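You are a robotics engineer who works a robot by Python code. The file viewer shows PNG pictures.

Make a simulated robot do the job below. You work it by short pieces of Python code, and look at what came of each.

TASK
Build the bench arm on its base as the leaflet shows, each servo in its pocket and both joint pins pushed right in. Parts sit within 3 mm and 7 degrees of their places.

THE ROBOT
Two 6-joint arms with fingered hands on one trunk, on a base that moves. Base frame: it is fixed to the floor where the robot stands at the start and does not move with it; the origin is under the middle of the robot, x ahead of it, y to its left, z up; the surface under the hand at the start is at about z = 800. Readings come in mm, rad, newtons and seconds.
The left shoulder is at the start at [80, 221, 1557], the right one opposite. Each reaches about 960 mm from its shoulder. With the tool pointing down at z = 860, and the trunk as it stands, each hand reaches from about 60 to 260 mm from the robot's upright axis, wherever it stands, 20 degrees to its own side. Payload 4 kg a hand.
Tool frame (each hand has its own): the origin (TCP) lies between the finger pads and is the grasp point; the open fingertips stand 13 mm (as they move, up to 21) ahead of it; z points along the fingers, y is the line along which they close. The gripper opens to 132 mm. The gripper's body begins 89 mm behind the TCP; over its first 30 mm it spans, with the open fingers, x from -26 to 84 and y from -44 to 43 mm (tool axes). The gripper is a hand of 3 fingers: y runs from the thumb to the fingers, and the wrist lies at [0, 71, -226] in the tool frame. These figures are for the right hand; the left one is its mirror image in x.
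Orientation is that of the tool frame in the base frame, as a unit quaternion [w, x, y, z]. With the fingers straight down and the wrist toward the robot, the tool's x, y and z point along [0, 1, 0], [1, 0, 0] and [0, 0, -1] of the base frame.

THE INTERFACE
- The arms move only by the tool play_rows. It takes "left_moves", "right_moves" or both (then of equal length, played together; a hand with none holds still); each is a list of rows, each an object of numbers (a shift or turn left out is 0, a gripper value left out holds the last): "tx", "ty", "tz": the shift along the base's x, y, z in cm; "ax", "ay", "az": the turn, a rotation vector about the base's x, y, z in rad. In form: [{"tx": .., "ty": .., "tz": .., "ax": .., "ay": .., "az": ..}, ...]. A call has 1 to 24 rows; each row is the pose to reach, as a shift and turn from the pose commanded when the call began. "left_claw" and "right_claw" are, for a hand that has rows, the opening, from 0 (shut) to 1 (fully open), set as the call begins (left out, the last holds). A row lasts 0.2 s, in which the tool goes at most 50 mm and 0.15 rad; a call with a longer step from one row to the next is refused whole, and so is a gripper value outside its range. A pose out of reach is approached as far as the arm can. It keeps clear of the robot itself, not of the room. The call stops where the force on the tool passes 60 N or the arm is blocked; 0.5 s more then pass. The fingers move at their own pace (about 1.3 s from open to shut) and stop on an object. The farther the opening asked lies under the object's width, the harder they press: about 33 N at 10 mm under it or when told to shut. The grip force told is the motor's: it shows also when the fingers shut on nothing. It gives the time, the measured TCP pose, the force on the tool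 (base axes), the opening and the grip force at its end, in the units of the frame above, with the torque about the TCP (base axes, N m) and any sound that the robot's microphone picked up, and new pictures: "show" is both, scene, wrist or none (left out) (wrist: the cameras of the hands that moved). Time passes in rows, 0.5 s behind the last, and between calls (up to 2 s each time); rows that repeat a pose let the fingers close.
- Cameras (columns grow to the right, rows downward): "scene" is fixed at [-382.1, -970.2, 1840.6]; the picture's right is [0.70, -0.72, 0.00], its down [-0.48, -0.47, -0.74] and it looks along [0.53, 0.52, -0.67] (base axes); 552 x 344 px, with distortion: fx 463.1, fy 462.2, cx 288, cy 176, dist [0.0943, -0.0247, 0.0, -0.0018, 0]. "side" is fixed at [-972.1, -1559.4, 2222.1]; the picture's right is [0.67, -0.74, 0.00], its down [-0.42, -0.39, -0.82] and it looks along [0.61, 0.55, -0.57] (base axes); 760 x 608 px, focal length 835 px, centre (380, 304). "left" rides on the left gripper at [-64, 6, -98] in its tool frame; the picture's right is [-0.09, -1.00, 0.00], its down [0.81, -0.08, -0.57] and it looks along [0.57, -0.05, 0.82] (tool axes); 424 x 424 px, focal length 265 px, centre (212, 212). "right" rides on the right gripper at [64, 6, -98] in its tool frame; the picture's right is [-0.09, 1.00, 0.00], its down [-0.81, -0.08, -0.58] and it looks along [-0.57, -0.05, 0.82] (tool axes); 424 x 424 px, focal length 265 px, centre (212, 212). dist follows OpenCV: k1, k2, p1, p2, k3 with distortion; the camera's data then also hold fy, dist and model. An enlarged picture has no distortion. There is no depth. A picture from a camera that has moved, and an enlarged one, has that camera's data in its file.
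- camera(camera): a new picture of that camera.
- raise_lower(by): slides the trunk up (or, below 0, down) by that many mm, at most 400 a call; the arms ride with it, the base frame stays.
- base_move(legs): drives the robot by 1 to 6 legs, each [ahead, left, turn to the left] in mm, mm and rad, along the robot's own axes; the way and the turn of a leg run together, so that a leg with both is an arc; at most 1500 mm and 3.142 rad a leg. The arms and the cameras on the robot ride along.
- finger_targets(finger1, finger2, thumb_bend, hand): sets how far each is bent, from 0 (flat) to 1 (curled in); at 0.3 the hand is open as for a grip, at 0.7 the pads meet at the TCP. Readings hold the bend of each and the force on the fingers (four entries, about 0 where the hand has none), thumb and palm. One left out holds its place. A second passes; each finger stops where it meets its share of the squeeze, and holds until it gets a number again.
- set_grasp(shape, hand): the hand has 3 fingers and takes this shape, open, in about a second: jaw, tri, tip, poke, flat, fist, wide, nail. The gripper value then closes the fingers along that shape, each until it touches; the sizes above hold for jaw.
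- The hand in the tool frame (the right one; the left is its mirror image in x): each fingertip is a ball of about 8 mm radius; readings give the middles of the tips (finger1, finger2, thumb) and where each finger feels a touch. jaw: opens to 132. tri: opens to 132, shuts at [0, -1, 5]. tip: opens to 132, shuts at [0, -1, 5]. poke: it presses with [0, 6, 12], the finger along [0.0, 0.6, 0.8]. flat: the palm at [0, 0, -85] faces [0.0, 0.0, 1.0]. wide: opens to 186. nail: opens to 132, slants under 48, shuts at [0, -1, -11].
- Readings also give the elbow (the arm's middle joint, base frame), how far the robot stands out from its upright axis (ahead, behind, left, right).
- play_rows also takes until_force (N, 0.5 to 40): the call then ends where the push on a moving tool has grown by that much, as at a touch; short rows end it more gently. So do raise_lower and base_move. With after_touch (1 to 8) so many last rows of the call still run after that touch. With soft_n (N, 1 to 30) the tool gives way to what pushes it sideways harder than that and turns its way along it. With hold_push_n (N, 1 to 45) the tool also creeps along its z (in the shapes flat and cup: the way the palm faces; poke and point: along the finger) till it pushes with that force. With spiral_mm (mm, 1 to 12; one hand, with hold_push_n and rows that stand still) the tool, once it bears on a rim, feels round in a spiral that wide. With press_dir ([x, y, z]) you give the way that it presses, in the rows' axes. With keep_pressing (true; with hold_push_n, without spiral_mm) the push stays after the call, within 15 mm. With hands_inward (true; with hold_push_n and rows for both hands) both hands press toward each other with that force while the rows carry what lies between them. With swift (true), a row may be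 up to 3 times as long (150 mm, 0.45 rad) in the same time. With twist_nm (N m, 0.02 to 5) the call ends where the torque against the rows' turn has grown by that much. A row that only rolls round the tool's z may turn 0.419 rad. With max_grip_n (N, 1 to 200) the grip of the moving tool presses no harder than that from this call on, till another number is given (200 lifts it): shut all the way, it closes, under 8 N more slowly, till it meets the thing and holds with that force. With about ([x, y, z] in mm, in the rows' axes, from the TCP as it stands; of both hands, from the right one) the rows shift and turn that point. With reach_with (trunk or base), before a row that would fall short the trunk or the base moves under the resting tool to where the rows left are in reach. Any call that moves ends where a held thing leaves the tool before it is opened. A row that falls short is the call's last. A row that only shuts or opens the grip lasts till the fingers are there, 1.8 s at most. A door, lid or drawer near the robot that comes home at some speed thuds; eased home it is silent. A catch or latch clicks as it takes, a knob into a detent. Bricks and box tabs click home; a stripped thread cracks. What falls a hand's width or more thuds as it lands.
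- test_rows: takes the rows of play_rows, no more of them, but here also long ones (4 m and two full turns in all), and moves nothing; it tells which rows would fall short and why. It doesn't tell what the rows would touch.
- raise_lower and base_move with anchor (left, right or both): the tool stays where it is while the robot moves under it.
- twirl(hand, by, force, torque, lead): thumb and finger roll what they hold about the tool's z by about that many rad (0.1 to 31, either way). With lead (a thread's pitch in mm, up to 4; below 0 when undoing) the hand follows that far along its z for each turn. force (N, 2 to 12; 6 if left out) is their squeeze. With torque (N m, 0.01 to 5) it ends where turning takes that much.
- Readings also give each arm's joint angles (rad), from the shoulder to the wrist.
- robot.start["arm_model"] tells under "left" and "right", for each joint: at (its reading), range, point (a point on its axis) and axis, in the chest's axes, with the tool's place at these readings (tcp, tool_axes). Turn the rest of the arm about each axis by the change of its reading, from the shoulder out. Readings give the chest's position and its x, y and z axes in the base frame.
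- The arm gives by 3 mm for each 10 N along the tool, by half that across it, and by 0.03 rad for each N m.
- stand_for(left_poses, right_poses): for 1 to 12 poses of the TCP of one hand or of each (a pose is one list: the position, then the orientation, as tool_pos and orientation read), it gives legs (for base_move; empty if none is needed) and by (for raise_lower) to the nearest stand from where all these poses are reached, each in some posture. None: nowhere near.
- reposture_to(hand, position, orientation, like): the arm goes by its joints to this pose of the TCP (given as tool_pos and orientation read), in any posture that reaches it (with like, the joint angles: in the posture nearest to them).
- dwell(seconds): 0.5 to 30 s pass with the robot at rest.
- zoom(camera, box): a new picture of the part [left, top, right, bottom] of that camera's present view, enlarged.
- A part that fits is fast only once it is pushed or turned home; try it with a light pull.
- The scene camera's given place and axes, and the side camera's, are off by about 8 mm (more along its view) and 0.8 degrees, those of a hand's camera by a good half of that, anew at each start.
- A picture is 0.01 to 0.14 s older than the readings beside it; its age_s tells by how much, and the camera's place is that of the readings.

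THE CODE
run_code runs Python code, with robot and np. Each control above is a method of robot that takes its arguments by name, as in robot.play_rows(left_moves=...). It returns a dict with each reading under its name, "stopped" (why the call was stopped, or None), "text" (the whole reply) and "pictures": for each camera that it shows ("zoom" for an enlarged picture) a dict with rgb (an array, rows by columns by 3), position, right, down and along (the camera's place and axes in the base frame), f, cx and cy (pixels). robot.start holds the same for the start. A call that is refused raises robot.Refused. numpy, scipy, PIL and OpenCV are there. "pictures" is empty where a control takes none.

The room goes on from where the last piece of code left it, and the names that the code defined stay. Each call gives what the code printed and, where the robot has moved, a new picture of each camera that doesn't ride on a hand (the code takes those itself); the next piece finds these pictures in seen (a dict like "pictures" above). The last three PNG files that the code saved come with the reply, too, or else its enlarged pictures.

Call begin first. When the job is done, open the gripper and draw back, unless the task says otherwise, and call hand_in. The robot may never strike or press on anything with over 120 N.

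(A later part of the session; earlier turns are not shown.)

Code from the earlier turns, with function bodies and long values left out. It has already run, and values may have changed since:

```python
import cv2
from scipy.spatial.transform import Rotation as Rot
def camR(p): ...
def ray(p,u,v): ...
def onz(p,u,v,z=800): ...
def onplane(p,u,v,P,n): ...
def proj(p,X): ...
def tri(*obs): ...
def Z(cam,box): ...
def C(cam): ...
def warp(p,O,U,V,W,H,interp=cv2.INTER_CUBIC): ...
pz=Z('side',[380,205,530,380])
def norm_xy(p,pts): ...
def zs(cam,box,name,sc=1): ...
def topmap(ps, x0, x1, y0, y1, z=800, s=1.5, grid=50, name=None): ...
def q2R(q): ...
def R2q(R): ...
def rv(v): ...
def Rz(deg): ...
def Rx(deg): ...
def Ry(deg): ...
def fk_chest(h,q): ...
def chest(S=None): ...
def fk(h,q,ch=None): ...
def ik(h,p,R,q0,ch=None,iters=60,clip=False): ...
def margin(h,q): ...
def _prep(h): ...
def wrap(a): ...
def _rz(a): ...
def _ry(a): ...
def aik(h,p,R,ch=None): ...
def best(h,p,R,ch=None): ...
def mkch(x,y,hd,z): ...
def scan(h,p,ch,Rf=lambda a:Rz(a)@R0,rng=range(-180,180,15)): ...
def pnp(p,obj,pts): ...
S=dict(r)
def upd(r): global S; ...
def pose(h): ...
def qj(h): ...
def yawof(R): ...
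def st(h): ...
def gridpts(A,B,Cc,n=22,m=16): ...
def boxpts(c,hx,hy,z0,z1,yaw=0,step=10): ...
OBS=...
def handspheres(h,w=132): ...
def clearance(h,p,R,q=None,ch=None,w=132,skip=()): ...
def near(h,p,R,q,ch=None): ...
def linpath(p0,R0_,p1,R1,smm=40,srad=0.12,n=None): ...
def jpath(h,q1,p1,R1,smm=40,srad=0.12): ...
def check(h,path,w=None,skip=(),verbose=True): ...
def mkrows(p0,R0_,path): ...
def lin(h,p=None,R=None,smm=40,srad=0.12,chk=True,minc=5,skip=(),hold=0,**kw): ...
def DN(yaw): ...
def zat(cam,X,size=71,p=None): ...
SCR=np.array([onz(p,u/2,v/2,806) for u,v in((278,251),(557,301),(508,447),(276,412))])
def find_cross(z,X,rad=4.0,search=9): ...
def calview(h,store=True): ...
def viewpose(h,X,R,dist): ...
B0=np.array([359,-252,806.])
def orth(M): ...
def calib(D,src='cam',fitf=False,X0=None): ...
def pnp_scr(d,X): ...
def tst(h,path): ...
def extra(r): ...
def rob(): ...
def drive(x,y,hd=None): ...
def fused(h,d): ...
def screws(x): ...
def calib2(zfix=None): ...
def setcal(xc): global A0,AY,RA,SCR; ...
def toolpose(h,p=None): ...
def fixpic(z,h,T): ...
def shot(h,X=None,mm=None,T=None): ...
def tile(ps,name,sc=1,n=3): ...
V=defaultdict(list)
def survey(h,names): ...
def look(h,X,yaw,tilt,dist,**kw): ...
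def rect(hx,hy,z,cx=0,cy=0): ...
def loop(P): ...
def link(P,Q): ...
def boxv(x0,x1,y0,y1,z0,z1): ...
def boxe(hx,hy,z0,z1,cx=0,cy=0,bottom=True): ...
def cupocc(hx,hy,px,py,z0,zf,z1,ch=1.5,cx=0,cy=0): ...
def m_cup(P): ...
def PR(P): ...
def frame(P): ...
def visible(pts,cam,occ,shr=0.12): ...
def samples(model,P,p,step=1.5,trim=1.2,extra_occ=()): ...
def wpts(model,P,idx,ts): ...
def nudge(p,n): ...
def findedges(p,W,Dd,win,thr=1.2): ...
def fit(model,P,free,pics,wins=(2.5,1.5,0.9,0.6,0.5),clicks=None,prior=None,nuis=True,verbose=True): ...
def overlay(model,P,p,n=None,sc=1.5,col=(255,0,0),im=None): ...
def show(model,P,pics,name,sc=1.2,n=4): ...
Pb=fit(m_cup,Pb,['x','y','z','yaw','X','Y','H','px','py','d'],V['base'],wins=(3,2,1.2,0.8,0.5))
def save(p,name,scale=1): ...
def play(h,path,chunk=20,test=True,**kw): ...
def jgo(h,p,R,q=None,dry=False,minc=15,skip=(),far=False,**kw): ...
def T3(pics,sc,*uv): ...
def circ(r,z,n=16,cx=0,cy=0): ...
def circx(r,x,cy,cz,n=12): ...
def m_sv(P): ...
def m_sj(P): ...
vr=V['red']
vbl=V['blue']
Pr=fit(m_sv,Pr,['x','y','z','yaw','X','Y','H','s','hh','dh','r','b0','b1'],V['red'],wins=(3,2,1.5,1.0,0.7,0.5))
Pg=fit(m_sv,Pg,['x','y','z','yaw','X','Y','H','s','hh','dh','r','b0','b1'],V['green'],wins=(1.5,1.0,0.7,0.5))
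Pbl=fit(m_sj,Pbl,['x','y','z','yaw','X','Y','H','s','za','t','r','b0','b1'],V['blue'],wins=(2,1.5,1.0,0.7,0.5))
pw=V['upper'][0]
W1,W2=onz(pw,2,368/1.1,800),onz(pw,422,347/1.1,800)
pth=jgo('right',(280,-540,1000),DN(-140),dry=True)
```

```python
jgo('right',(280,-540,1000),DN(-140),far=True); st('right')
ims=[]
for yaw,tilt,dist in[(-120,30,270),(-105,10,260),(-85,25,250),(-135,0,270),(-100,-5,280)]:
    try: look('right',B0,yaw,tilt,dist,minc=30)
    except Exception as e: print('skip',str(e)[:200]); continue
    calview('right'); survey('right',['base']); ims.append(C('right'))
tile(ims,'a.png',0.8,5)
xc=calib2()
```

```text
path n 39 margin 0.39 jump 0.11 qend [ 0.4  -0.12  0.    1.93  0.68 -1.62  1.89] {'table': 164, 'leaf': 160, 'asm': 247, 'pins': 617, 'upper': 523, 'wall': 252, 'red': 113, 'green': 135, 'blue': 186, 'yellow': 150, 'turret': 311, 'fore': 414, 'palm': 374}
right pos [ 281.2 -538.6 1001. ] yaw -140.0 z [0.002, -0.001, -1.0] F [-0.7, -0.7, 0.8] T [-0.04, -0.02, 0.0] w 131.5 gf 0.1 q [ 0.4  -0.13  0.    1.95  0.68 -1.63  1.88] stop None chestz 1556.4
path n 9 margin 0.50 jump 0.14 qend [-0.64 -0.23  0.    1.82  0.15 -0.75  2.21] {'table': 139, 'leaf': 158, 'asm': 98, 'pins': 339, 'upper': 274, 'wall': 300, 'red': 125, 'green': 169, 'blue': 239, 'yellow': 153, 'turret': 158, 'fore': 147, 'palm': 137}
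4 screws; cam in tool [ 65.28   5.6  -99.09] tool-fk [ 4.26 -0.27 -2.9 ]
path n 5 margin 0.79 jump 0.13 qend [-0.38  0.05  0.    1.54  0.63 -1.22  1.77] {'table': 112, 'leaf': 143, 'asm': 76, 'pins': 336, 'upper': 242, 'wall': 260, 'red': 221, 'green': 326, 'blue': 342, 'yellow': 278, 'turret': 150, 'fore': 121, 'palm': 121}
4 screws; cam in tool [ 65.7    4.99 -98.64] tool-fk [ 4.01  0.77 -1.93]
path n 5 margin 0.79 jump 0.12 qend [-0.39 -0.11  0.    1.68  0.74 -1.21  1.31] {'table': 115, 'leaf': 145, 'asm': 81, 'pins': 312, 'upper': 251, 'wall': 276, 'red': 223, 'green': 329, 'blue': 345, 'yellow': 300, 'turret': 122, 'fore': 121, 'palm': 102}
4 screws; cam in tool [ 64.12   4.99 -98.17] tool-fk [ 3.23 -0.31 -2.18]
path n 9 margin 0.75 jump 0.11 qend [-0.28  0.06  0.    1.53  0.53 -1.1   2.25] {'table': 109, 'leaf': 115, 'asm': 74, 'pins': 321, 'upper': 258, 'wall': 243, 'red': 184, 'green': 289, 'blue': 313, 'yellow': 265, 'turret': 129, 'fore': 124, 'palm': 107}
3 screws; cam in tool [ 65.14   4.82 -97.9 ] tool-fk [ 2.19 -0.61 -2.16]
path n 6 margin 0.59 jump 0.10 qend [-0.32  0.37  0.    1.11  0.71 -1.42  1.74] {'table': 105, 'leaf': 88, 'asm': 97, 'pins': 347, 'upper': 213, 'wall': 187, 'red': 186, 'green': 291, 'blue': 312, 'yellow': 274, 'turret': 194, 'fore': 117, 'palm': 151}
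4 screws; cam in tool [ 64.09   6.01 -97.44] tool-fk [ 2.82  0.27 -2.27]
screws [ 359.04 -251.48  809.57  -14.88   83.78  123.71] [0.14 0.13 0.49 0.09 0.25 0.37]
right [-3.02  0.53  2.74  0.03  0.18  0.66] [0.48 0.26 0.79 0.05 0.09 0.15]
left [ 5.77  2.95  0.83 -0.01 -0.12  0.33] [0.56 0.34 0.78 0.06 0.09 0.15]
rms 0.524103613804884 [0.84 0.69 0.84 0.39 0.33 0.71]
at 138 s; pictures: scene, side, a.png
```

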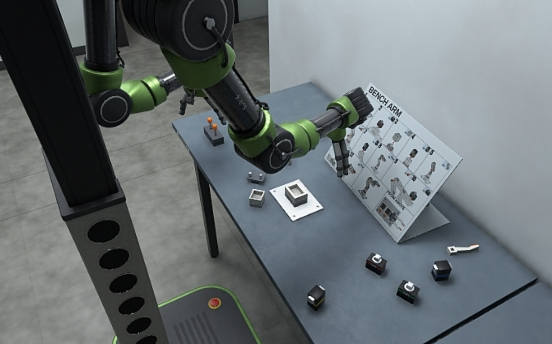

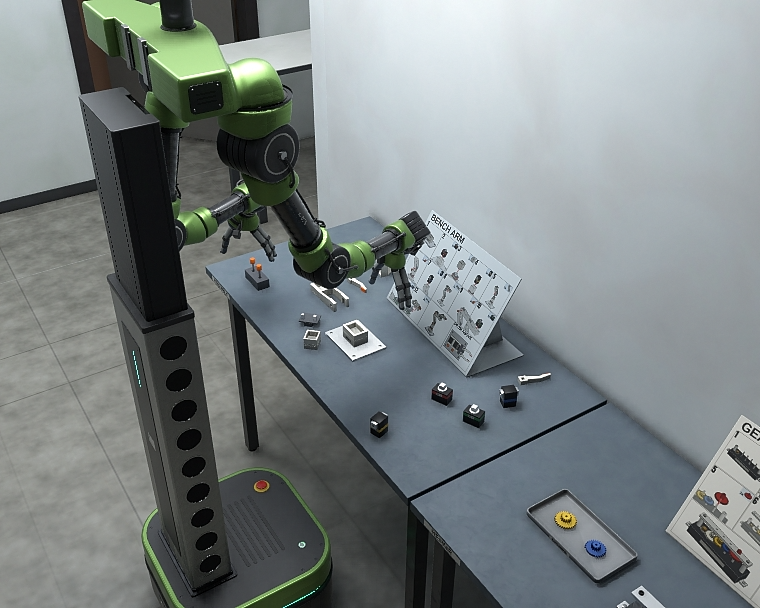

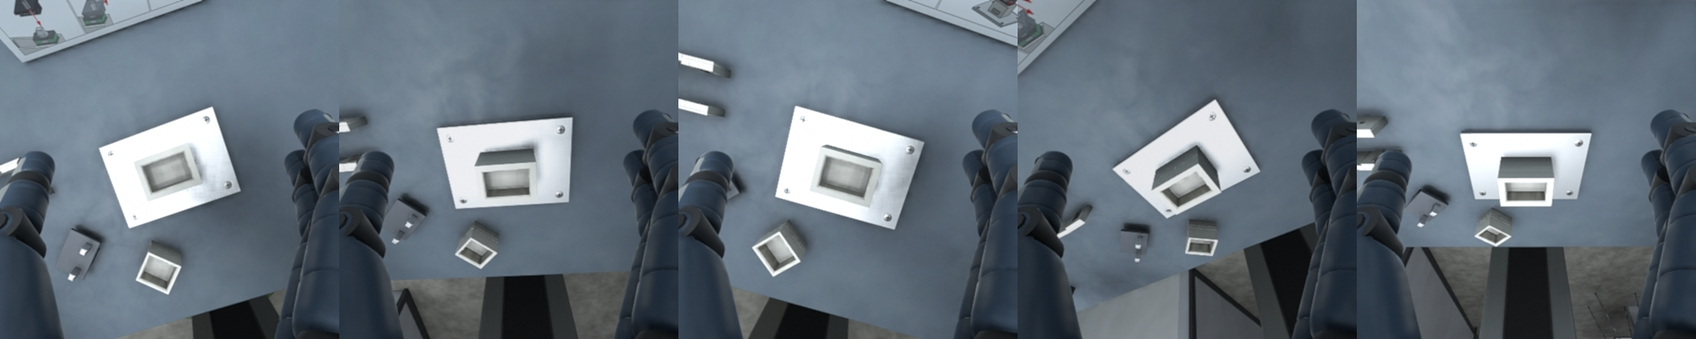

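```python
xc=calib2(zfix=809.2); setcal(xc); print(SCR)
for n in V: V[n]=[fixpic(p,p['hand'],p['T']) for p in V[n]]
Pb['z']=808
Pb=fit(m_cup,Pb,['x','y','z','yaw','X','Y','H','px','py','d'],V['base'],wins=(2,1.2,0.8,0.5),prior={'z':(808,0.3)})
print(Pb['_N'][:,:3]*0.5)
SV=dict(X=30,Y=46,H=36,s=14,hh=15,dh=3,r=12,b0=23.6,b1=31.9,bev=0.35)
Pr.update(SV); Pr=fit(m_sv,Pr,['x','y','z','yaw','b0','b1','hh','dh','bev'],V['red'],wins=(1.5,1.0,0.7,0.5))
Pg.update(SV); Pg=fit(m_sv,Pg,['x','y','z','yaw','b0','b1','hh','dh','bev'],V['green'],wins=(1.5,1.0,0.7,0.5))
jgo('right',(330,-400,990),DN(-130))
jgo('right',(Pr['x'],Pr['y'],930),DN(Pr['yaw']+180),right_claw=0.45); st('right')
survey('right',['red']); tile([C('right'),V['red'][-1]],'a.png',1.5)
```

```text
screws [ 359.05 -251.48  809.3   -14.88   83.79  123.72] [0.14 0.13 0.26 0.09 0.25 0.37]
right [-3.06  0.53  2.98  0.04  0.18  0.66] [0.48 0.26 0.69 0.05 0.09 0.15]
left [ 5.8   2.95  1.07 -0.02 -0.12  0.33] [0.56 0.34 0.69 0.06 0.09 0.15]
rms 0.5246651740049691 [0.84 0.69 0.84 0.39 0.33 0.71]
[[ 302.67 -300.5   809.3 ]
 [ 334.45 -180.93  809.3 ]
 [ 415.43 -202.46  809.3 ]
 [ 383.65 -322.02  809.3 ]]
x=359.08±0.18 y=-251.48±0.19 z=808.17±0.23 yaw=-14.81±0.03 X=45.87±0.05 Y=61.75±0.06 H=39.59±0.06 px=30.49±0.05 py=46.50±0.06 d=17.63±0.05 | inl ['396/402', '397/409', '395/402', '379/382', '266/298', '294/372', '370/378', '377/406', '353/362'] | nuis max 1.6
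[[-0.26  0.19  0.3 ]
 [-0.01  0.2  -0.02]
 [-0.13 -0.1  -0.08]
 [ 0.28  0.24 -0.28]
 [-0.11  0.01  0.26]
 [ 0.25 -0.27 -0.18]
 [ 0.07 -0.53 -0.03]
 [ 0.19  0.1  -0.32]
 [-0.26  0.17 -0.13]]
x=333.09±0.37 y=-583.27±0.32 z=798.40±0.51 yaw=8.34±0.09 b0=23.41±0.12 b1=31.79±0.10 hh=15.16±0.13 dh=2.83±0.16 bev=0.26±0.04 | inl ['297/350', '322/340', '277/364'] | nuis max 1.5
x=322.30±0.36 y=-693.53±0.36 z=798.26±0.48 yaw=8.85±0.08 b0=23.60±0.11 b1=31.86±0.10 hh=15.16±0.13 dh=2.85±0.14 bev=0.32±0.04 | inl ['331/348', '299/339', '265/359'] | nuis max 1.4
path n 6 margin 0.57 jump 0.15 qend [-0.03 -0.14  0.    1.92  0.62 -1.44  2.07] {'table': 119, 'leaf': 100, 'asm': 102, 'pins': 375, 'upper': 242, 'wall': 202, 'red': 148, 'green': 236, 'blue': 273, 'yellow': 192, 'turret': 194, 'fore': 144, 'palm': 163}
path n 7 margin 0.62 jump 0.06 qend [ 0.35 -0.04  0.    1.65  0.52 -1.12  2.26] {'table': 117, 'leaf': 85, 'asm': 146, 'pins': 507, 'upper': 399, 'wall': 260, 'red': 85, 'green': 100, 'blue': 133, 'yellow': 122, 'turret': 249, 'fore': 293, 'palm': 273}
right pos [ 333.4 -584.6  929.9] yaw -171.6 z [0.006, 0.0, -1.0] F [0.3, 0.0, 0.1] T [0.02, 0.0, -0.03] w 59.4 gf 0.1 q [ 0.36 -0.05  0.    1.66  0.52 -1.12  2.26] stop None chestz 1556.2
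at 143 s; pictures: scene, side, a.png
```

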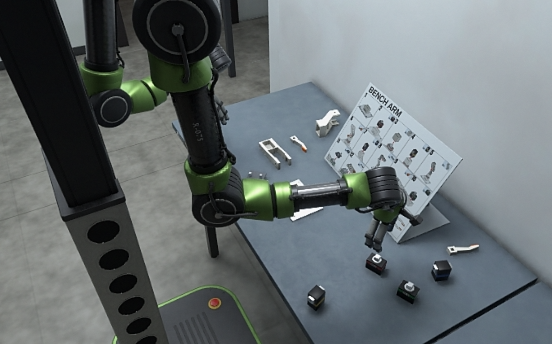

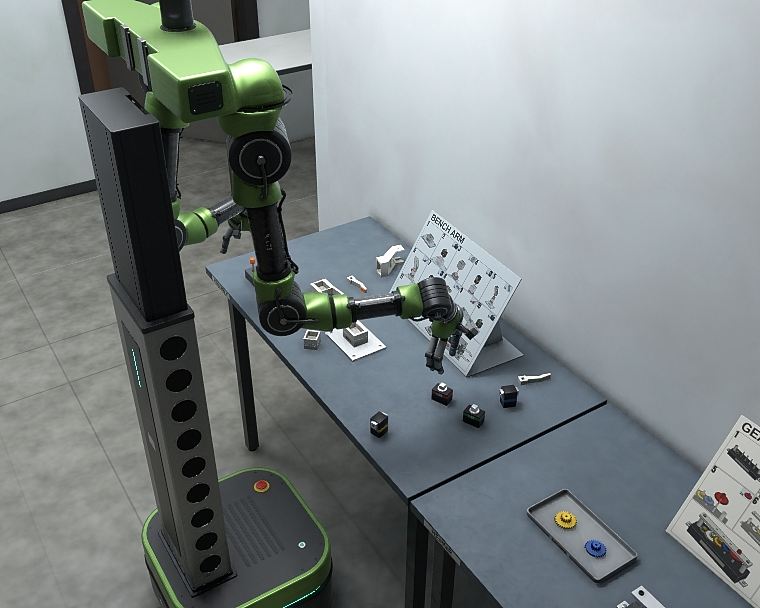

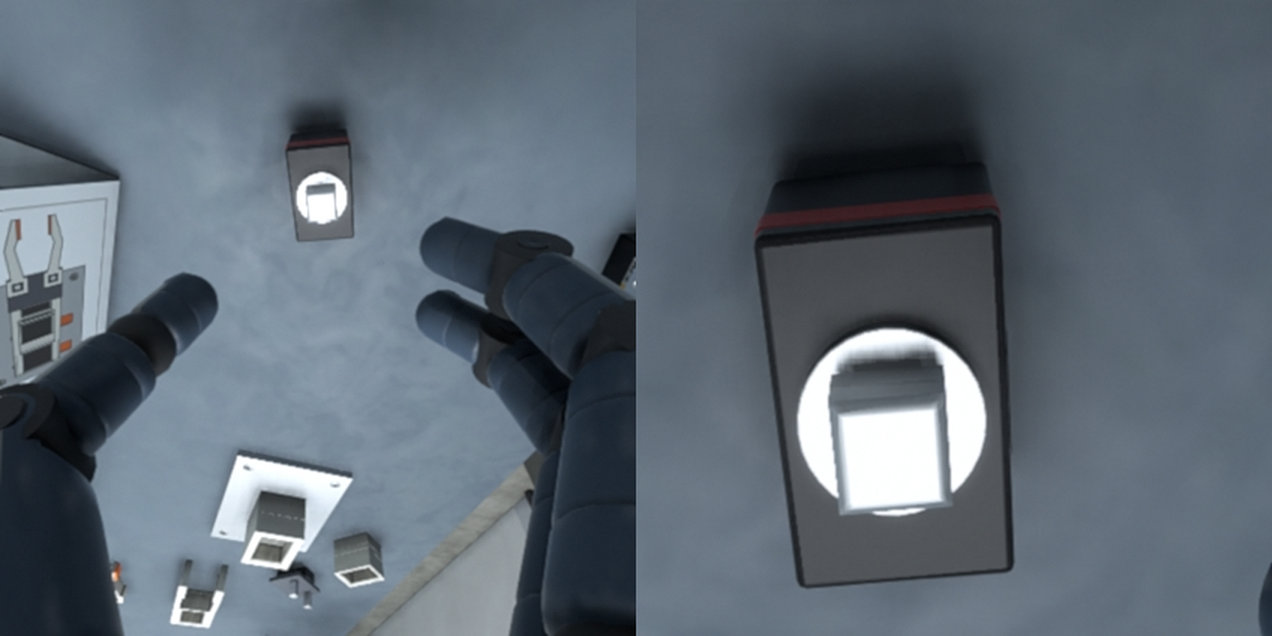

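```python
def tips(h,T=None):
    T=T or pose(h); return np.array(S[h+'_fingertips'])@T[1].T+T[0]
def drawtips(im,p,h,sc):
    for X in tips(h,p['T']):
        d=X-p['position']; n=d/np.linalg.norm(d); a=np.cross(n,[0,0.3,1]); a/=np.linalg.norm(a); b=np.cross(n,a)
        for t in np.linspace(0,2*np.pi,40):
            u,v=proj(p,X+8*(a*np.cos(t)+b*np.sin(t)))*sc; cv2.circle(im,(int(u),int(v)),1,(255,255,0),-1)
    return im
lin('right',(Pr['x'],Pr['y'],875),DN(Pr['yaw']+180),skip=('red',),smm=20,hold=1)
p=shot('right',(Pr['x'],Pr['y'],845),110); z=shot('right',(Pr['x'],Pr['y'],825),75)
P1=fit(m_sv,Pr,['x','y','z','yaw'],[z],nuis=False)
tile([drawtips(overlay(m_sv,P1,p,None,2),p,'right',2),overlay(m_sv,P1,z,None,2)],'a.png'); st('right'); print(p['T'][0])
```

```text
x=333.29±0.03 y=-582.29±0.07 z=798.76±0.20 yaw=8.26±0.12 | inl ['295/311'] | nuis max 0.0
right pos [ 333.1 -581.9  875. ] yaw -171.7 z [-0.007, -0.002, -1.0] F [0.1, -0.1, -1.0] T [-0.01, -0.02, -0.01] w 59.4 gf 0.0 q [ 0.36 -0.03  0.    1.48  0.56 -0.99  2.17] stop None chestz 1556.4
[ 333.59 -581.76  874.89]
at 144 s; pictures: scene, side, a.png
```

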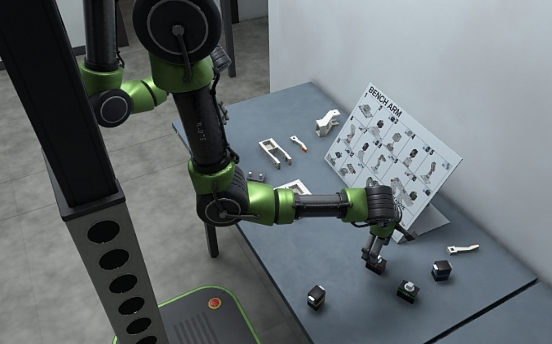

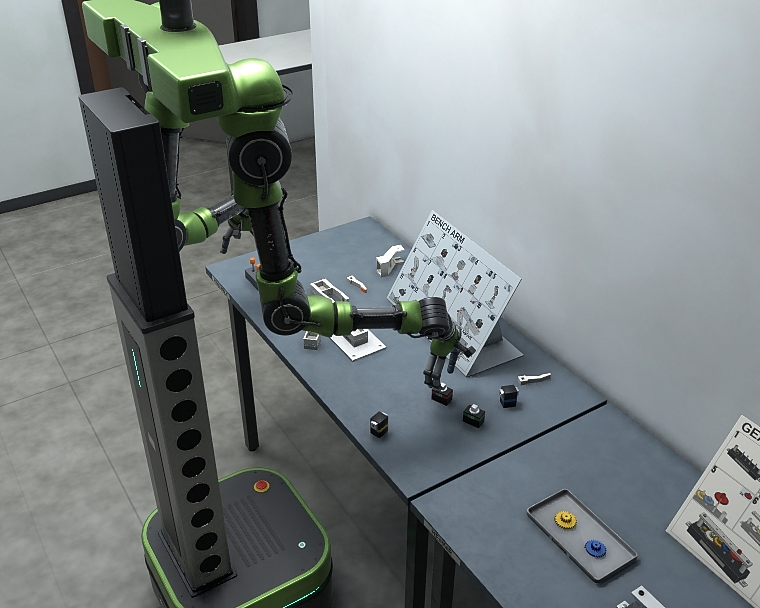

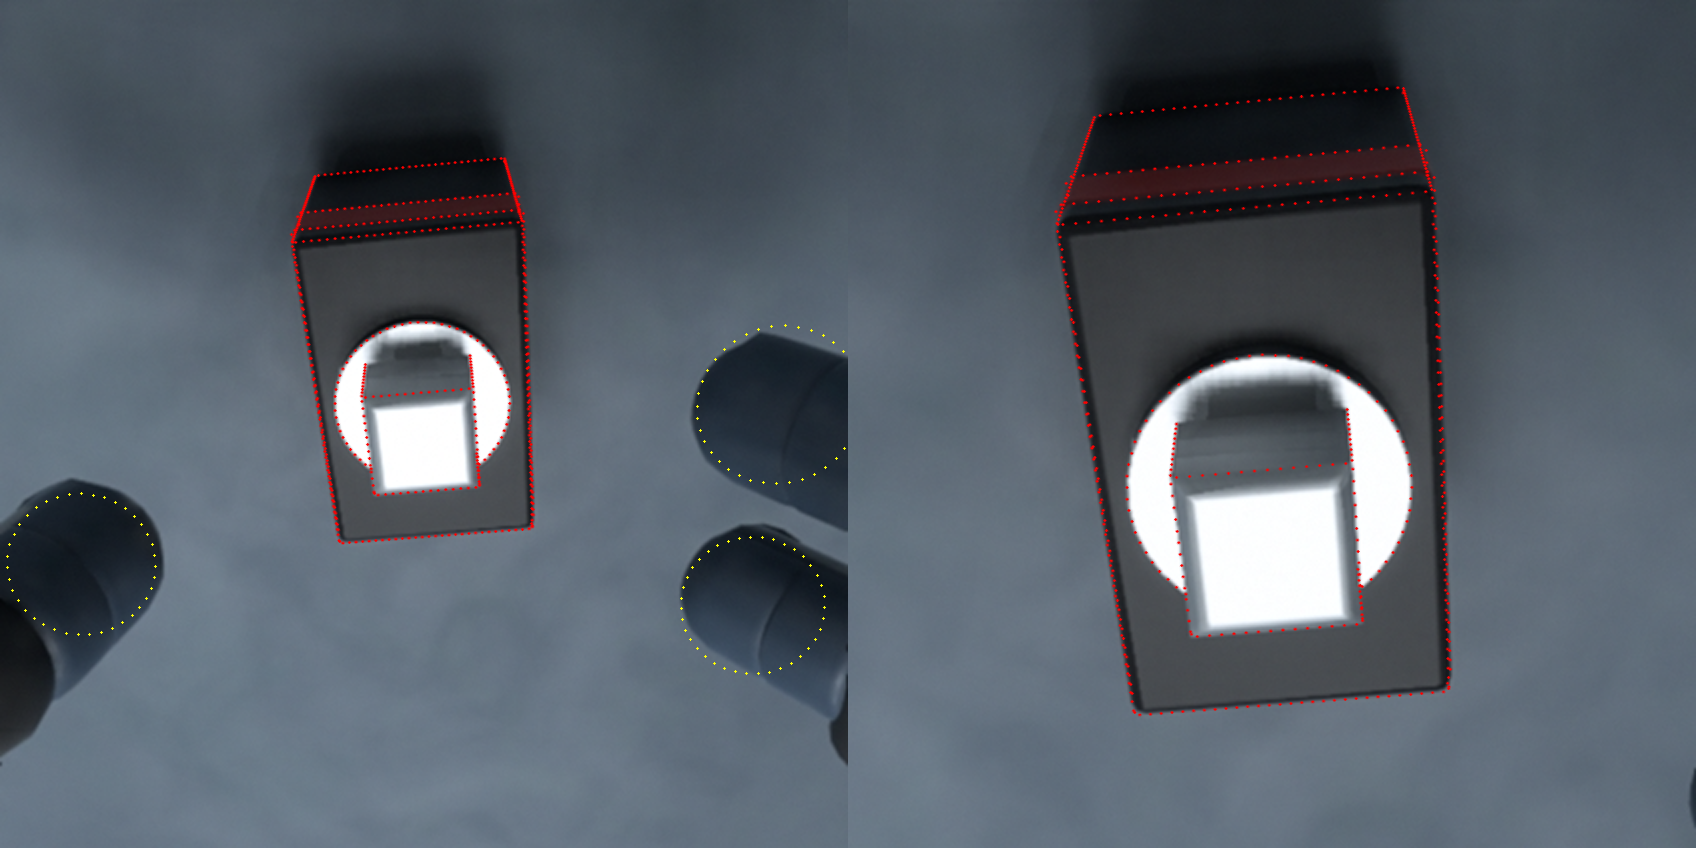

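```python
def rel(h,d=(0,0,0),w=(0,0,0),smm=20,srad=0.1,hold=0,n=None,test=True,**kw):
    p0,R0_=pose(h); path=linpath(p0,R0_,p0+np.array(d,float),rv(w)@R0_,smm,srad,n)
    return play(h,path+[path[-1]]*hold,chunk=24,test=test,**kw)
def claw(h,mm,n=1,**kw):
    r=upd(robot.play_rows(**{h+'_moves':[{}]*n,h+'_claw':float(max(0,min(1,mm/132)))},**kw)); extra(r); return r
ICO=np.array([v/np.linalg.norm(v) for v in np.array([[x,y,z] for x in(-1,0,1) for y in(-1,0,1) for z in(-1,0,1) if (x,y,z)!=(0,0,0)],float)])
def fingerocc(h,T,r=10):
    O=[]
    for k,t in enumerate(np.array(S[h+'_fingertips'])):
        s=1 if k<2 else -1; a=t+np.array([0,s*16,-26]); b=np.array([t[0],s*max(52,abs(a[1])+8),-55])
        O.append(np.vstack([t+ICO*r,a+ICO*(r+1)])@T[1].T+T[0]); O.append(np.vstack([a+ICO*(r+1),b+ICO*(r+3)])@T[1].T+T[0])
    return O
def hshot(h,X,mm,T=None):
    z=shot(h,X,mm,T); z['occ']=fingerocc(h,z['T']); return z
def fst(h): print('  fingers',S[h+'_finger forces'],S[h+'_fingertips'],'w',S[h+'_gripper_width'],'gf',S[h+'_gripper_force'],'F',S[h+'_wrist_force'])
T=z['T']; goal=np.array([P1['x'],P1['y'],P1['z']+36-2.5]); dR=Rot.from_matrix(DN(P1['yaw']+180)@T[1].T).as_rotvec(); print(goal-T[0],np.degrees(dR))
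d=goal-T[0]; rel('right',[d[0],d[1],-15],dR); rel('right',[0,0,d[2]+15],smm=8,until_force=6); st('right')
claw('right',0,max_grip_n=22); fst('right'); claw('right',0,3); fst('right')
z=hshot('right',(P1['x'],P1['y'],825),80); P2=fit(m_sv,P1,['x','y','z','yaw','rx','ry'],[z],nuis=False) if 'rx' in P1 else fit(m_sv,dict(P1,rx=0,ry=0),['x','y','z','yaw','rx','ry'],[z],nuis=False)
print(z['T'][0]); tile([drawtips(overlay(m_sv,P2,z,None,2),z,'right',2)],'a.png')
```

```text
[ -0.3   -0.53 -42.64] [ 0.12 -0.38 -0.01]
right pos [ 331.7 -582.3  832.6] yaw -171.7 z [-0.0, 0.003, -1.0] F [0.2, -0.9, -0.2] T [0.0, 0.02, -0.05] w 59.4 gf 0.0 q [ 0.36  0.01  0.    1.31  0.62 -0.88  2.07] stop None chestz 1556.4
   >> right_touch: [[12.4, 17.4, 4.3], [-11.9, 17.4, 5.6], [0.0, -13.6, 2.3]]
  fingers [10.8, 10.8, 0.1, 0.0, 21.4, 0.0] [[11.9, 22.6, 5.7], [-11.7, 22.4, 5.4], [0.2, -19.1, 3.1]] w 27.0 gf 22.2 F [-0.2, 0.1, 0.2]
   >> right_touch: [[12.8, 16.5, 5.1], [-11.8, 16.3, 5.3], [0.2, -12.8, 2.3]]
  fingers [10.9, 10.9, 0.0, 0.0, 21.6, 0.0] [[11.9, 22.6, 5.7], [-11.7, 22.4, 5.4], [0.2, -19.1, 3.1]] w 27.0 gf 21.9 F [-0.7, 0.2, -0.9]
x=331.98±0.12 y=-582.84±0.15 z=800.56±0.15 yaw=8.31±0.17 rx=-0.20±0.20 ry=-2.77±0.19 | inl ['223/240'] | nuis max 0.0
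[ 332.56 -582.81  833.38]
at 149 s; pictures: scene, side, a.png
```

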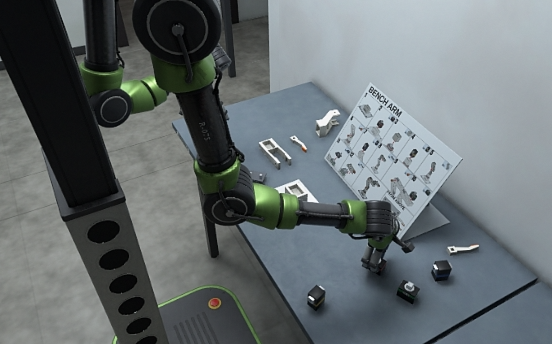

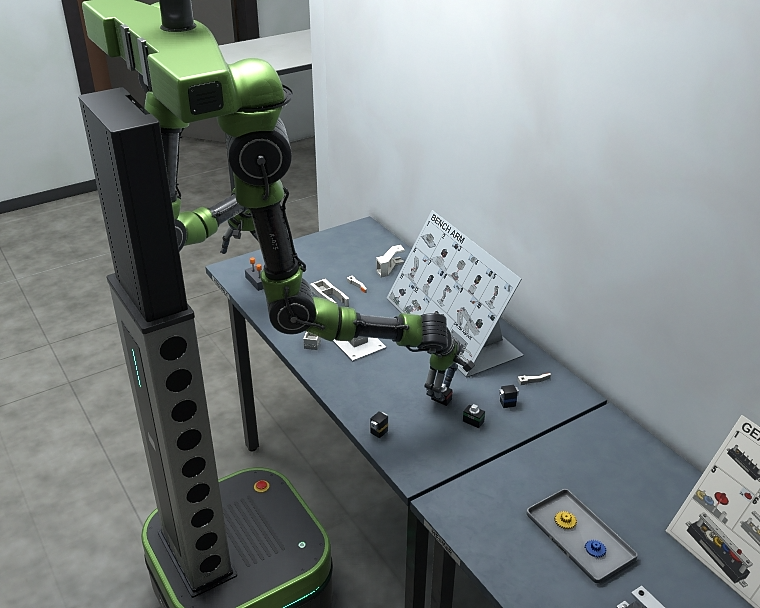

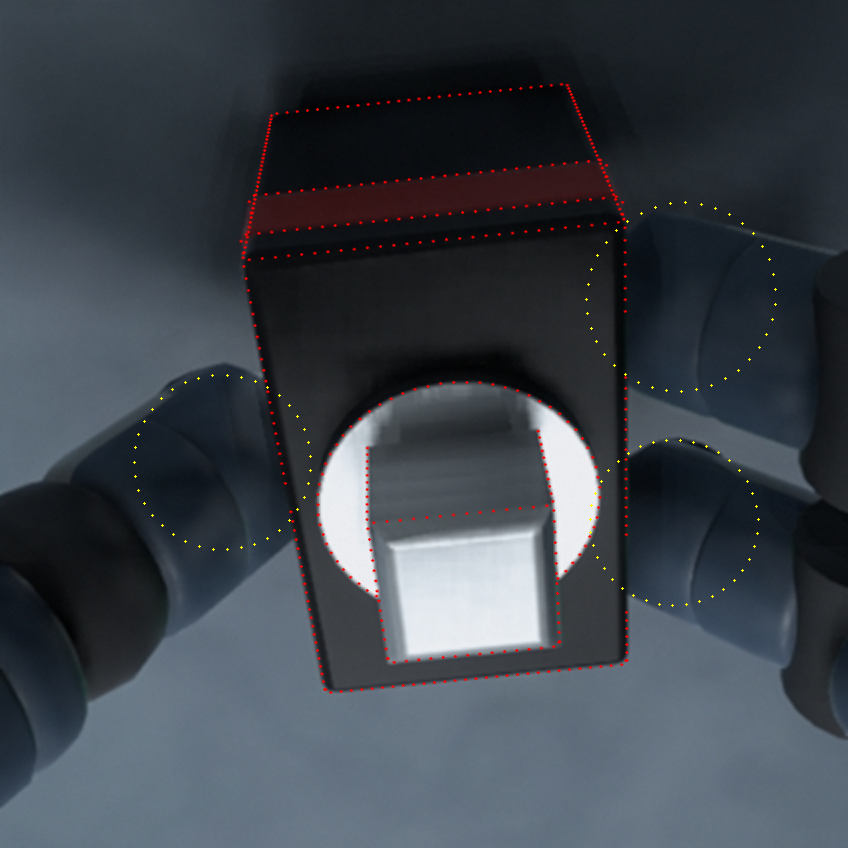

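```python
def setpose(P,t,R):
    Q={k:v for k,v in P.items() if k not in('F','_N')}; a=Rot.from_matrix(R).as_euler('ZXY',degrees=True); Q.update(x=t[0],y=t[1],z=t[2],yaw=a[0],rx=a[1],ry=a[2]); return Q
def intool(P,T): t,R=frame(P); return T[1].T@(t-T[0]),T[1].T@R
def toworld(G,T): return T[0]+T[1]@G[0],T[1]@G[1]
G={}
def inhand(h,model,P,spots,T=None,wins=(2,1.2,0.8,0.5,0.4),name='a.png',sc=1.6,prior=None):
    T=T or toolpose(h); t,R=toworld(G[h],T); Q=dict(P,x=0,y=0,z=0,yaw=0,rx=0,ry=0,F=(t,R))
    zs=[hshot(h,t+R@np.array(c,float),mm,T) for c,mm in spots]
    Q=fit(model,Q,['x','y','z','yaw','rx','ry'],zs,nuis=False,wins=wins,prior=prior); G[h]=intool(Q,T)
    if name: tile([overlay(model,Q,z,None,sc) for z in zs],name)
    print('  in tool',G[h][0],'axes',G[h][1].round(3).tolist()); return Q,zs
G['right']=intool(P2,z['T']); print(G['right'][0])
rel('right',[0,0,20],smm=7); rel('right',[0,0,100],smm=25); fst('right')
inhand('right',m_sv,Pr,[((0,0,25),80)]);
```

```text
[ 0.08  0.58 32.82]
   >> right_touch: [[11.8, 16.6, 5.3], [-11.8, 17.2, 4.1], [-0.5, -13.5, 3.5]]
   >> right_touch: [[12.3, 17.2, 5.4], [-12.2, 17.3, 5.2], [0.2, -13.2, 2.8]]
  fingers [10.3, 10.3, 0.1, 0.0, 20.6, 0.0] [[11.9, 22.6, 5.7], [-11.7, 22.4, 5.4], [0.2, -19.1, 3.1]] w 26.9 gf 22.5 F [-0.1, -0.2, -1.1]
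x=0.14±0.12 y=0.12±0.09 z=-0.14±0.15 yaw=0.06±0.18 rx=0.18±0.13 ry=0.09±0.18 | inl ['229/240'] | nuis max 0.0
  in tool [-0.04  0.43 32.96] axes [[-0.003, -1.0, -0.004], [-0.999, 0.003, 0.047], [-0.047, 0.004, -0.999]]
at 152 s; pictures: scene, side, a.png
```

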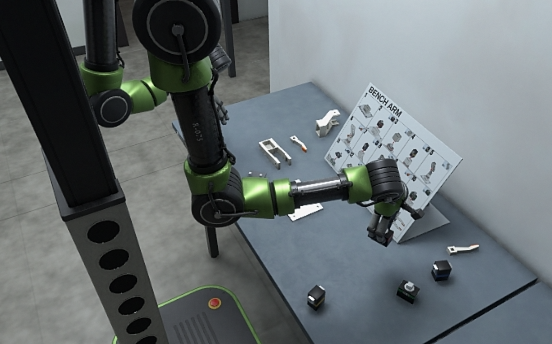

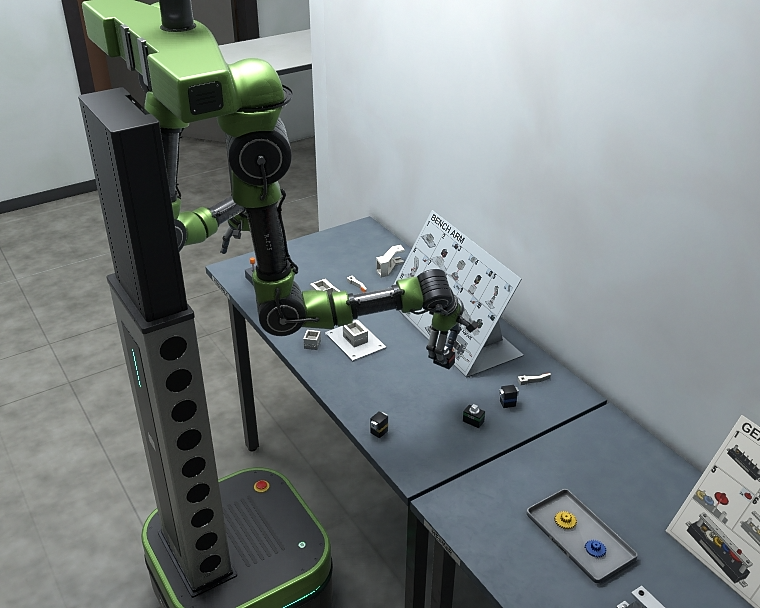

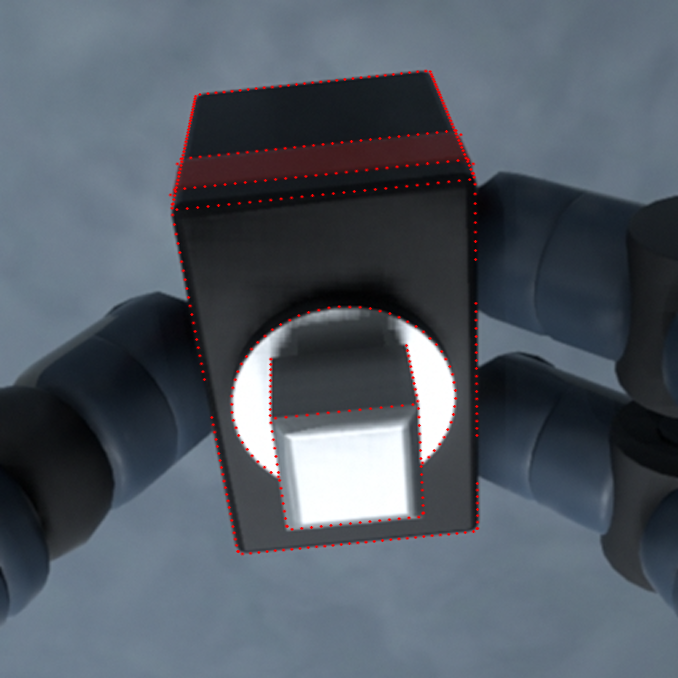

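```python
OBS.pop('red'); AY=-14.85; RA=Rz(AY); A0=np.array([359.07,-251.48,0])
def AW(x,y,z): return A0+RA@np.array([x,y,z],float)
def WA(X): return (np.array(X)-A0)@RA
def toolfor(h,t,R): Rt=R@G[h][1].T; return np.array(t)-Rt@G[h][0],Rt
jgo('right',(280,-540,1000),DN(-140))
jgo('right',(230,-560,1000),DN(90),far=True)
pp,R=toolfor('right',AW(0,0,920),RA); print(aik('right',pp,R)[:2],aik('right',*toolfor('right',AW(0,0,830),RA))[:2])
jgo('right',pp,R); st('right'); fst('right')
inhand('right',m_sv,Pr,[((0,0,25),80)],name=None); save(C('right'),'a.png',2)
```

```text
path n 6 margin 0.39 jump 0.09 qend [ 0.4  -0.12  0.    1.94  0.68 -1.62  1.89] {'table': 147, 'leaf': 152, 'asm': 281, 'pins': 647, 'upper': 560, 'wall': 296, 'green': 124, 'blue': 174, 'yellow': 166, 'turret': 355, 'fore': 451, 'palm': 415}
   >> right_touch: [[11.8, 16.2, 5.3], [-12.2, 15.7, 5.1], [0.2, -13.7, 3.8]]
path n 39 margin 0.39 jump 0.11 qend [ 0.12 -0.25  0.    2.05 -0.64 -1.51 -2.01] {'table': 182, 'leaf': 166, 'asm': 279, 'pins': 641, 'upper': 558, 'wall': 282, 'green': 154, 'blue': 193, 'yellow': 150, 'turret': 348, 'fore': 450, 'palm': 411}
   >> right_touch: [[12.6, 14.7, 4.0], [-12.3, 15.3, 5.0], [0.2, -14.8, 3.5]]
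   >> right_touch: [[11.8, 14.7, 3.4], [-12.4, 14.8, 3.9], [0.2, -14.7, 4.8]]
[array([-0.66, -0.04,  0.  ,  1.72, -0.42, -1.17, -2.42]), array([-0.66, -0.04,  0.  ,  1.72,  2.73,  1.17,  0.72])] [array([-0.66, -0.01,  0.  ,  1.42, -0.48, -0.92, -2.28]), array([-0.66, -0.01,  0.  ,  1.42,  2.66,  0.92,  0.86])]
path n 12 margin 0.53 jump 0.07 qend [-0.66 -0.04  0.    1.72 -0.42 -1.17 -2.42] {'table': 138, 'leaf': 182, 'asm': 91, 'pins': 367, 'upper': 316, 'wall': 316, 'green': 176, 'blue': 241, 'yellow': 155, 'turret': 127, 'fore': 181, 'palm': 145}
   >> right_touch: [[11.9, 14.9, 4.5], [-11.6, 14.7, 3.7], [-0.5, -14.9, 3.7]]
right pos [ 360.8 -251.5  952.5] yaw 164.9 z [-0.039, 0.018, -0.999] F [-0.3, -0.2, -1.1] T [-0.03, 0.01, -0.01] w 26.6 gf 22.3 q [-0.67 -0.05  0.    1.74 -0.42 -1.17 -2.4 ] stop None chestz 1555.5
  fingers [10.2, 10.2, 0.1, 0.0, 20.4, 0.0] [[12.4, 20.2, 3.7], [-11.3, 20.2, 3.6], [-0.2, -19.7, 3.2]] w 26.6 gf 22.3 F [-0.3, -0.2, -1.1]
x=-0.35±0.12 y=0.08±0.09 z=-0.32±0.15 yaw=0.03±0.18 rx=-0.02±0.13 ry=3.39±0.20 | inl ['207/237'] | nuis max 0.0
  in tool [-0.11  0.77 33.3 ] axes [[-0.003, -1.0, -0.005], [-1.0, 0.003, -0.012], [0.012, 0.005, -1.0]]
at 166 s; pictures: scene, side, a.png
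```

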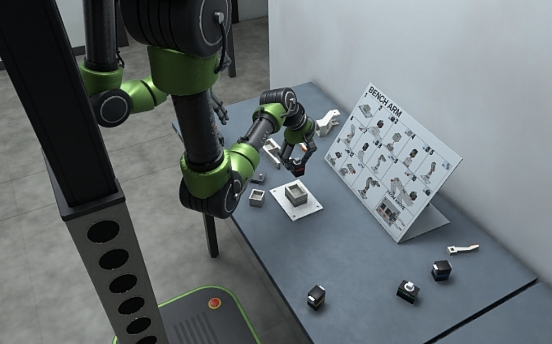

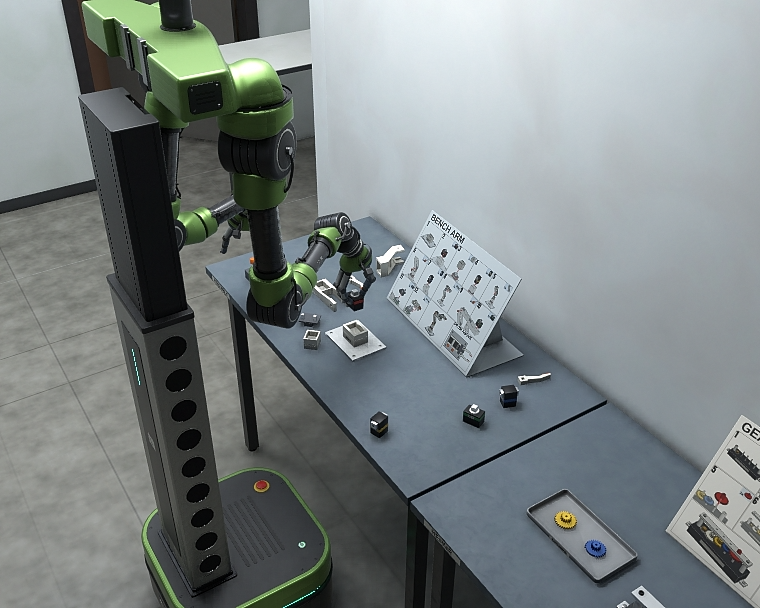

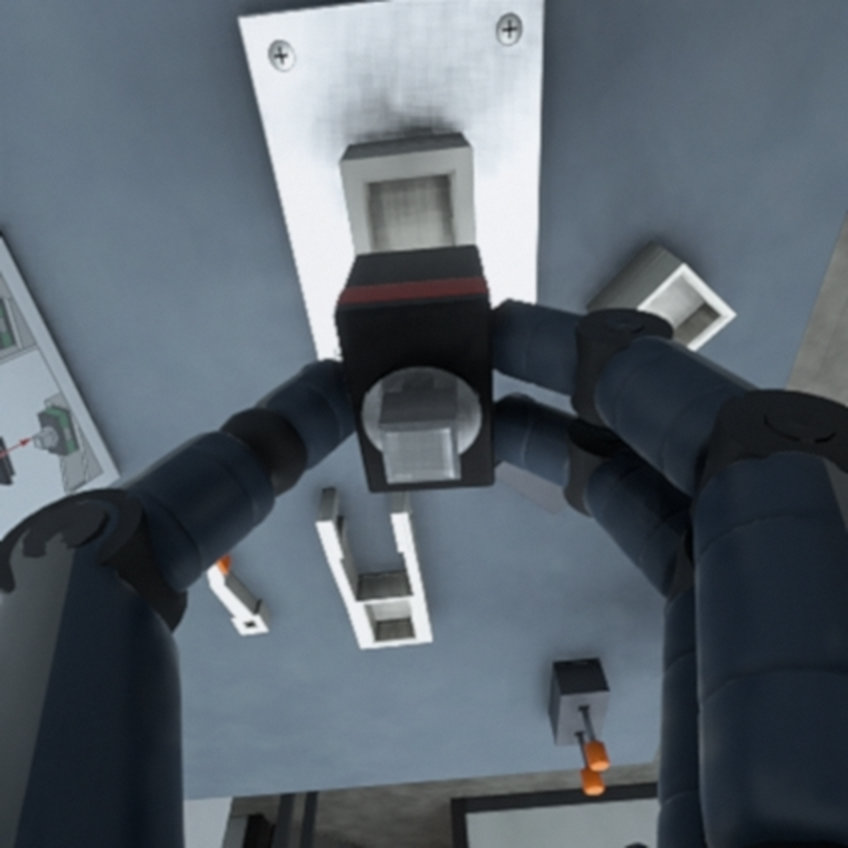

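```python
def worldocc(model,Q):
    t,R=frame(Q); return [v@R.T+t for v in model(Q)[1]]
def measure(h,model,P,spots,tmodel,TP,tspots,tfree=('x','y','z','yaw'),wins=(2,1.2,0.8,0.5,0.4),name='a.png',sc=1.4,tprior=None,prior=None):
    """pose of the held part, corrected by where the known target is seen"""
    T=toolpose(h); Q,zs=inhand(h,model,P,spots,T=T,wins=wins,name=None,prior=prior)
    tt,tR=frame(TP); U=dict(TP,x=0,y=0,z=0,yaw=0,rx=0,ry=0,F=(tt,tR))
    ts=[hshot(h,tt+tR@np.array(c,float),mm,T) for c,mm in tspots]
    for z in ts: z['occ']=z['occ']+worldocc(model,Q)
    pr={'x':(0,1.0),'y':(0,1.0),'z':(0,1.0),'yaw':(0,0.2)}; pr={k:v for k,v in pr.items() if k in tfree}; pr.update(tprior or {})
    U=fit(tmodel,U,list(tfree),ts,nuis=False,wins=wins,prior=pr)
    ut,uR=frame(U); Rc=tR@uR.T; c0=ut+uR@np.array(tspots[0][0],float); c1=tt+tR@np.array(tspots[0][0],float)
    Tc=(Rc@(T[0]-c0)+c1,Rc@T[1]); t,R=toworld(G[h],Tc)
    print('  held in A:',WA(t),'rot(deg, A axes)',np.degrees(Rot.from_matrix(RA.T@R).as_rotvec()))
    if name: tile([overlay(tmodel,U,z,None,sc,(0,255,0),overlay(model,Q,z,None,sc)) for z in zs+ts],name)
    return Tc
def correct(h,Tc,t,R,**kw):
    pp,Rt=toolfor(h,t,R); d=pp-Tc[0]; w=Rot.from_matrix(Rt@Tc[1].T).as_rotvec(); print('  move',d@RA,np.degrees(w@RA)); return rel(h,d,w,**kw)
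Pb.update(x=A0[0],y=A0[1],z=808.1,yaw=AY)
Tc=measure('right',m_sv,Pr,[((0,0,25),80)],m_cup,Pb,[((0,-10,35),90)],name=None)
correct('right',Tc,AW(0,0,858),RA,hold=1); upd(robot.dwell(seconds=0.5))
Tc=measure('right',m_sv,Pr,[((0,0,25),80)],m_cup,Pb,[((0,-15,30),80)]); st('right')
```

```text
x=0.00±0.12 y=0.00±0.09 z=-0.02±0.15 yaw=-0.01±0.18 rx=-0.01±0.13 ry=-0.03±0.20 | inl ['209/237'] | nuis max 0.0
  in tool [-0.11  0.77 33.31] axes [[-0.003, -1.0, -0.005], [-1.0, 0.003, -0.012], [0.012, 0.005, -1.0]]
x=0.93±0.04 y=-0.56±0.06 z=-0.20±0.32 yaw=0.03±0.12 | inl ['217/232'] | nuis max 0.0
  held in A: [ -0.77   2.02 919.1 ] rot(deg, A axes) [ 0.16  3.11 -0.25]
  move [ -1.03  -1.93 -61.04] [-0.16 -3.11  0.25]
   >> right_touch: [[12.6, 14.6, 3.7], [-12.1, 15.4, 4.3], [-0.5, -14.8, 4.3]]
x=-0.04±0.14 y=-0.00±0.15 z=0.02±0.16 yaw=0.03±0.18 rx=-0.01±0.19 ry=0.03±0.23 | inl ['183/237'] | nuis max 0.0
  in tool [-0.11  0.81 33.29] axes [[-0.003, -1.0, -0.005], [-1.0, 0.003, -0.013], [0.013, 0.005, -1.0]]
x=-0.38±0.06 y=0.02±0.06 z=-0.58±0.29 yaw=0.05±0.14 | inl ['161/162'] | nuis max 0.0
  held in A: [  1.5   -1.22 858.  ] rot(deg, A axes) [-0.05  0.13  0.13]
right pos [ 360.2 -254.   890.2] yaw 165.2 z [0.01, 0.003, -1.0] F [0.2, -0.5, -1.5] T [-0.01, -0.01, -0.01] w 26.6 gf 21.8 q [-0.69 -0.06  0.    1.56 -0.52 -0.97 -2.28] stop None chestz 1555.5
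at 168 s; pictures: scene, side, a.png
```

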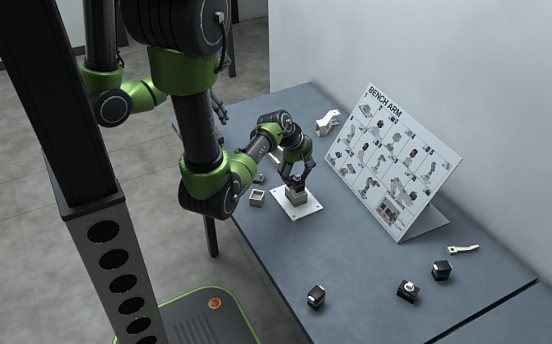

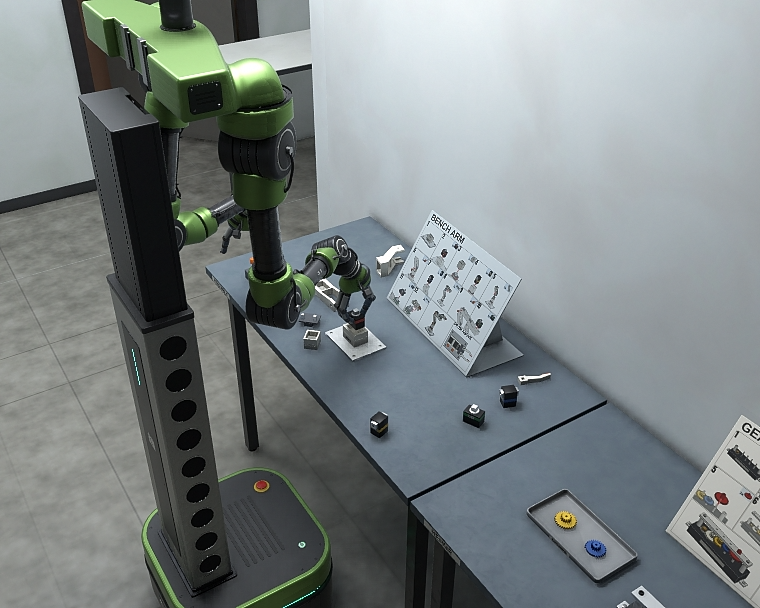

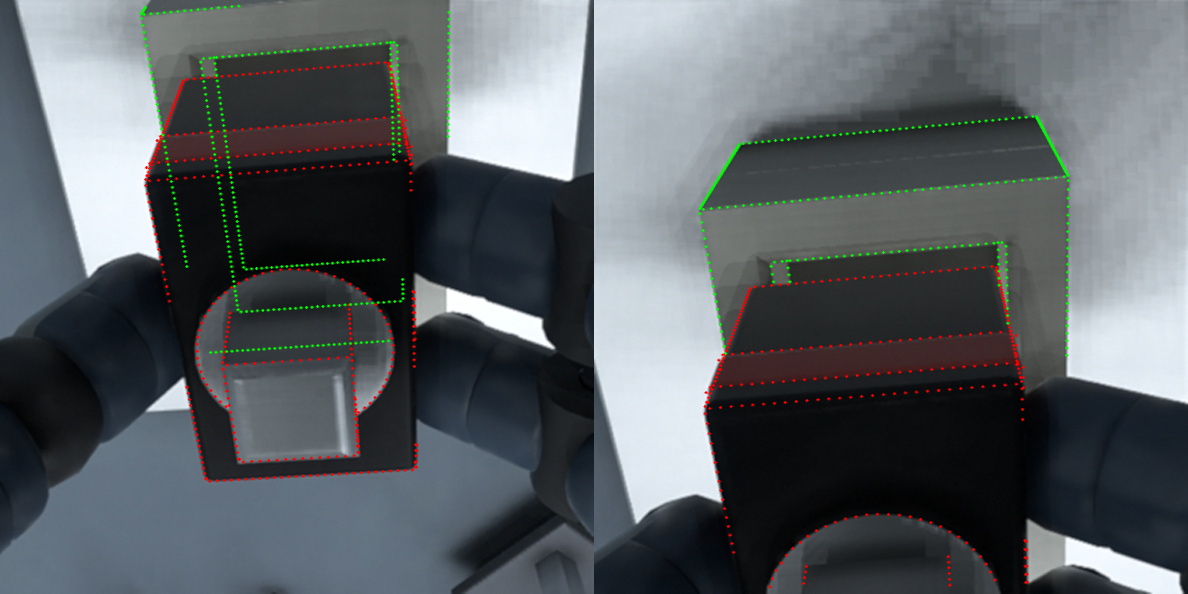

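```python
correct('right',Tc,AW(0,0,853),RA,hold=2)
Tc=measure('right',m_sv,Pr,[((0,0,25),80)],m_cup,Pb,[((0,-15,30),80)],name=None)
correct('right',Tc,AW(0,0,850.5),RA,hold=2)
Tc=measure('right',m_sv,Pr,[((0,0,25),80)],m_cup,Pb,[((0,-15,30),80)]); st('right')
```

```text
move [-1.58  1.18 -5.  ] [ 0.05 -0.13 -0.13]
   >> right_touch: [[11.7, 14.5, 4.4], [-12.0, 14.8, 4.3], [0.4, -13.9, 3.7]]
x=0.24±0.16 y=0.00±0.17 z=-0.03±0.17 yaw=-0.03±0.19 rx=-0.01±0.21 ry=-0.38±0.26 | inl ['174/237'] | nuis max 0.0
  in tool [-0.11  0.57 33.32] axes [[-0.003, -1.0, -0.005], [-1.0, 0.003, -0.006], [0.006, 0.005, -1.0]]
x=0.06±0.06 y=0.60±0.06 z=-0.64±0.28 yaw=0.08±0.14 | inl ['152/163'] | nuis max 0.0
  held in A: [  0.09   1.23 853.38] rot(deg, A axes) [-0.14 -0.28  0.07]
  move [ 0.07 -1.32 -2.89] [ 0.14  0.28 -0.07]
   >> right_touch: [[12.1, 15.3, 4.5], [-12.0, 14.7, 3.7], [0.3, -15.3, 3.9]]
x=-0.10±0.13 y=-0.01±0.11 z=0.02±0.16 yaw=0.00±0.18 rx=-0.02±0.15 ry=0.18±0.22 | inl ['192/237'] | nuis max 0.0
  in tool [-0.1   0.67 33.3 ] axes [[-0.003, -1.0, -0.005], [-1.0, 0.003, -0.009], [0.009, 0.005, -1.0]]
x=0.43±0.06 y=0.23±0.06 z=-0.73±0.30 yaw=0.06±0.14 | inl ['149/155'] | nuis max 0.0
  held in A: [  0.78  -0.62 850.61] rot(deg, A axes) [-0.12 -0.05  0.07]
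right pos [ 359.8 -252.8  883.8] yaw 165.2 z [0.01, 0.003, -1.0] F [-0.3, -0.3, -0.6] T [-0.01, 0.03, 0.02] w 26.6 gf 22.1 q [-0.69 -0.06  0.    1.53 -0.53 -0.95 -2.26] stop None chestz 1555.5
at 169 s; pictures: scene, side, a.png
```

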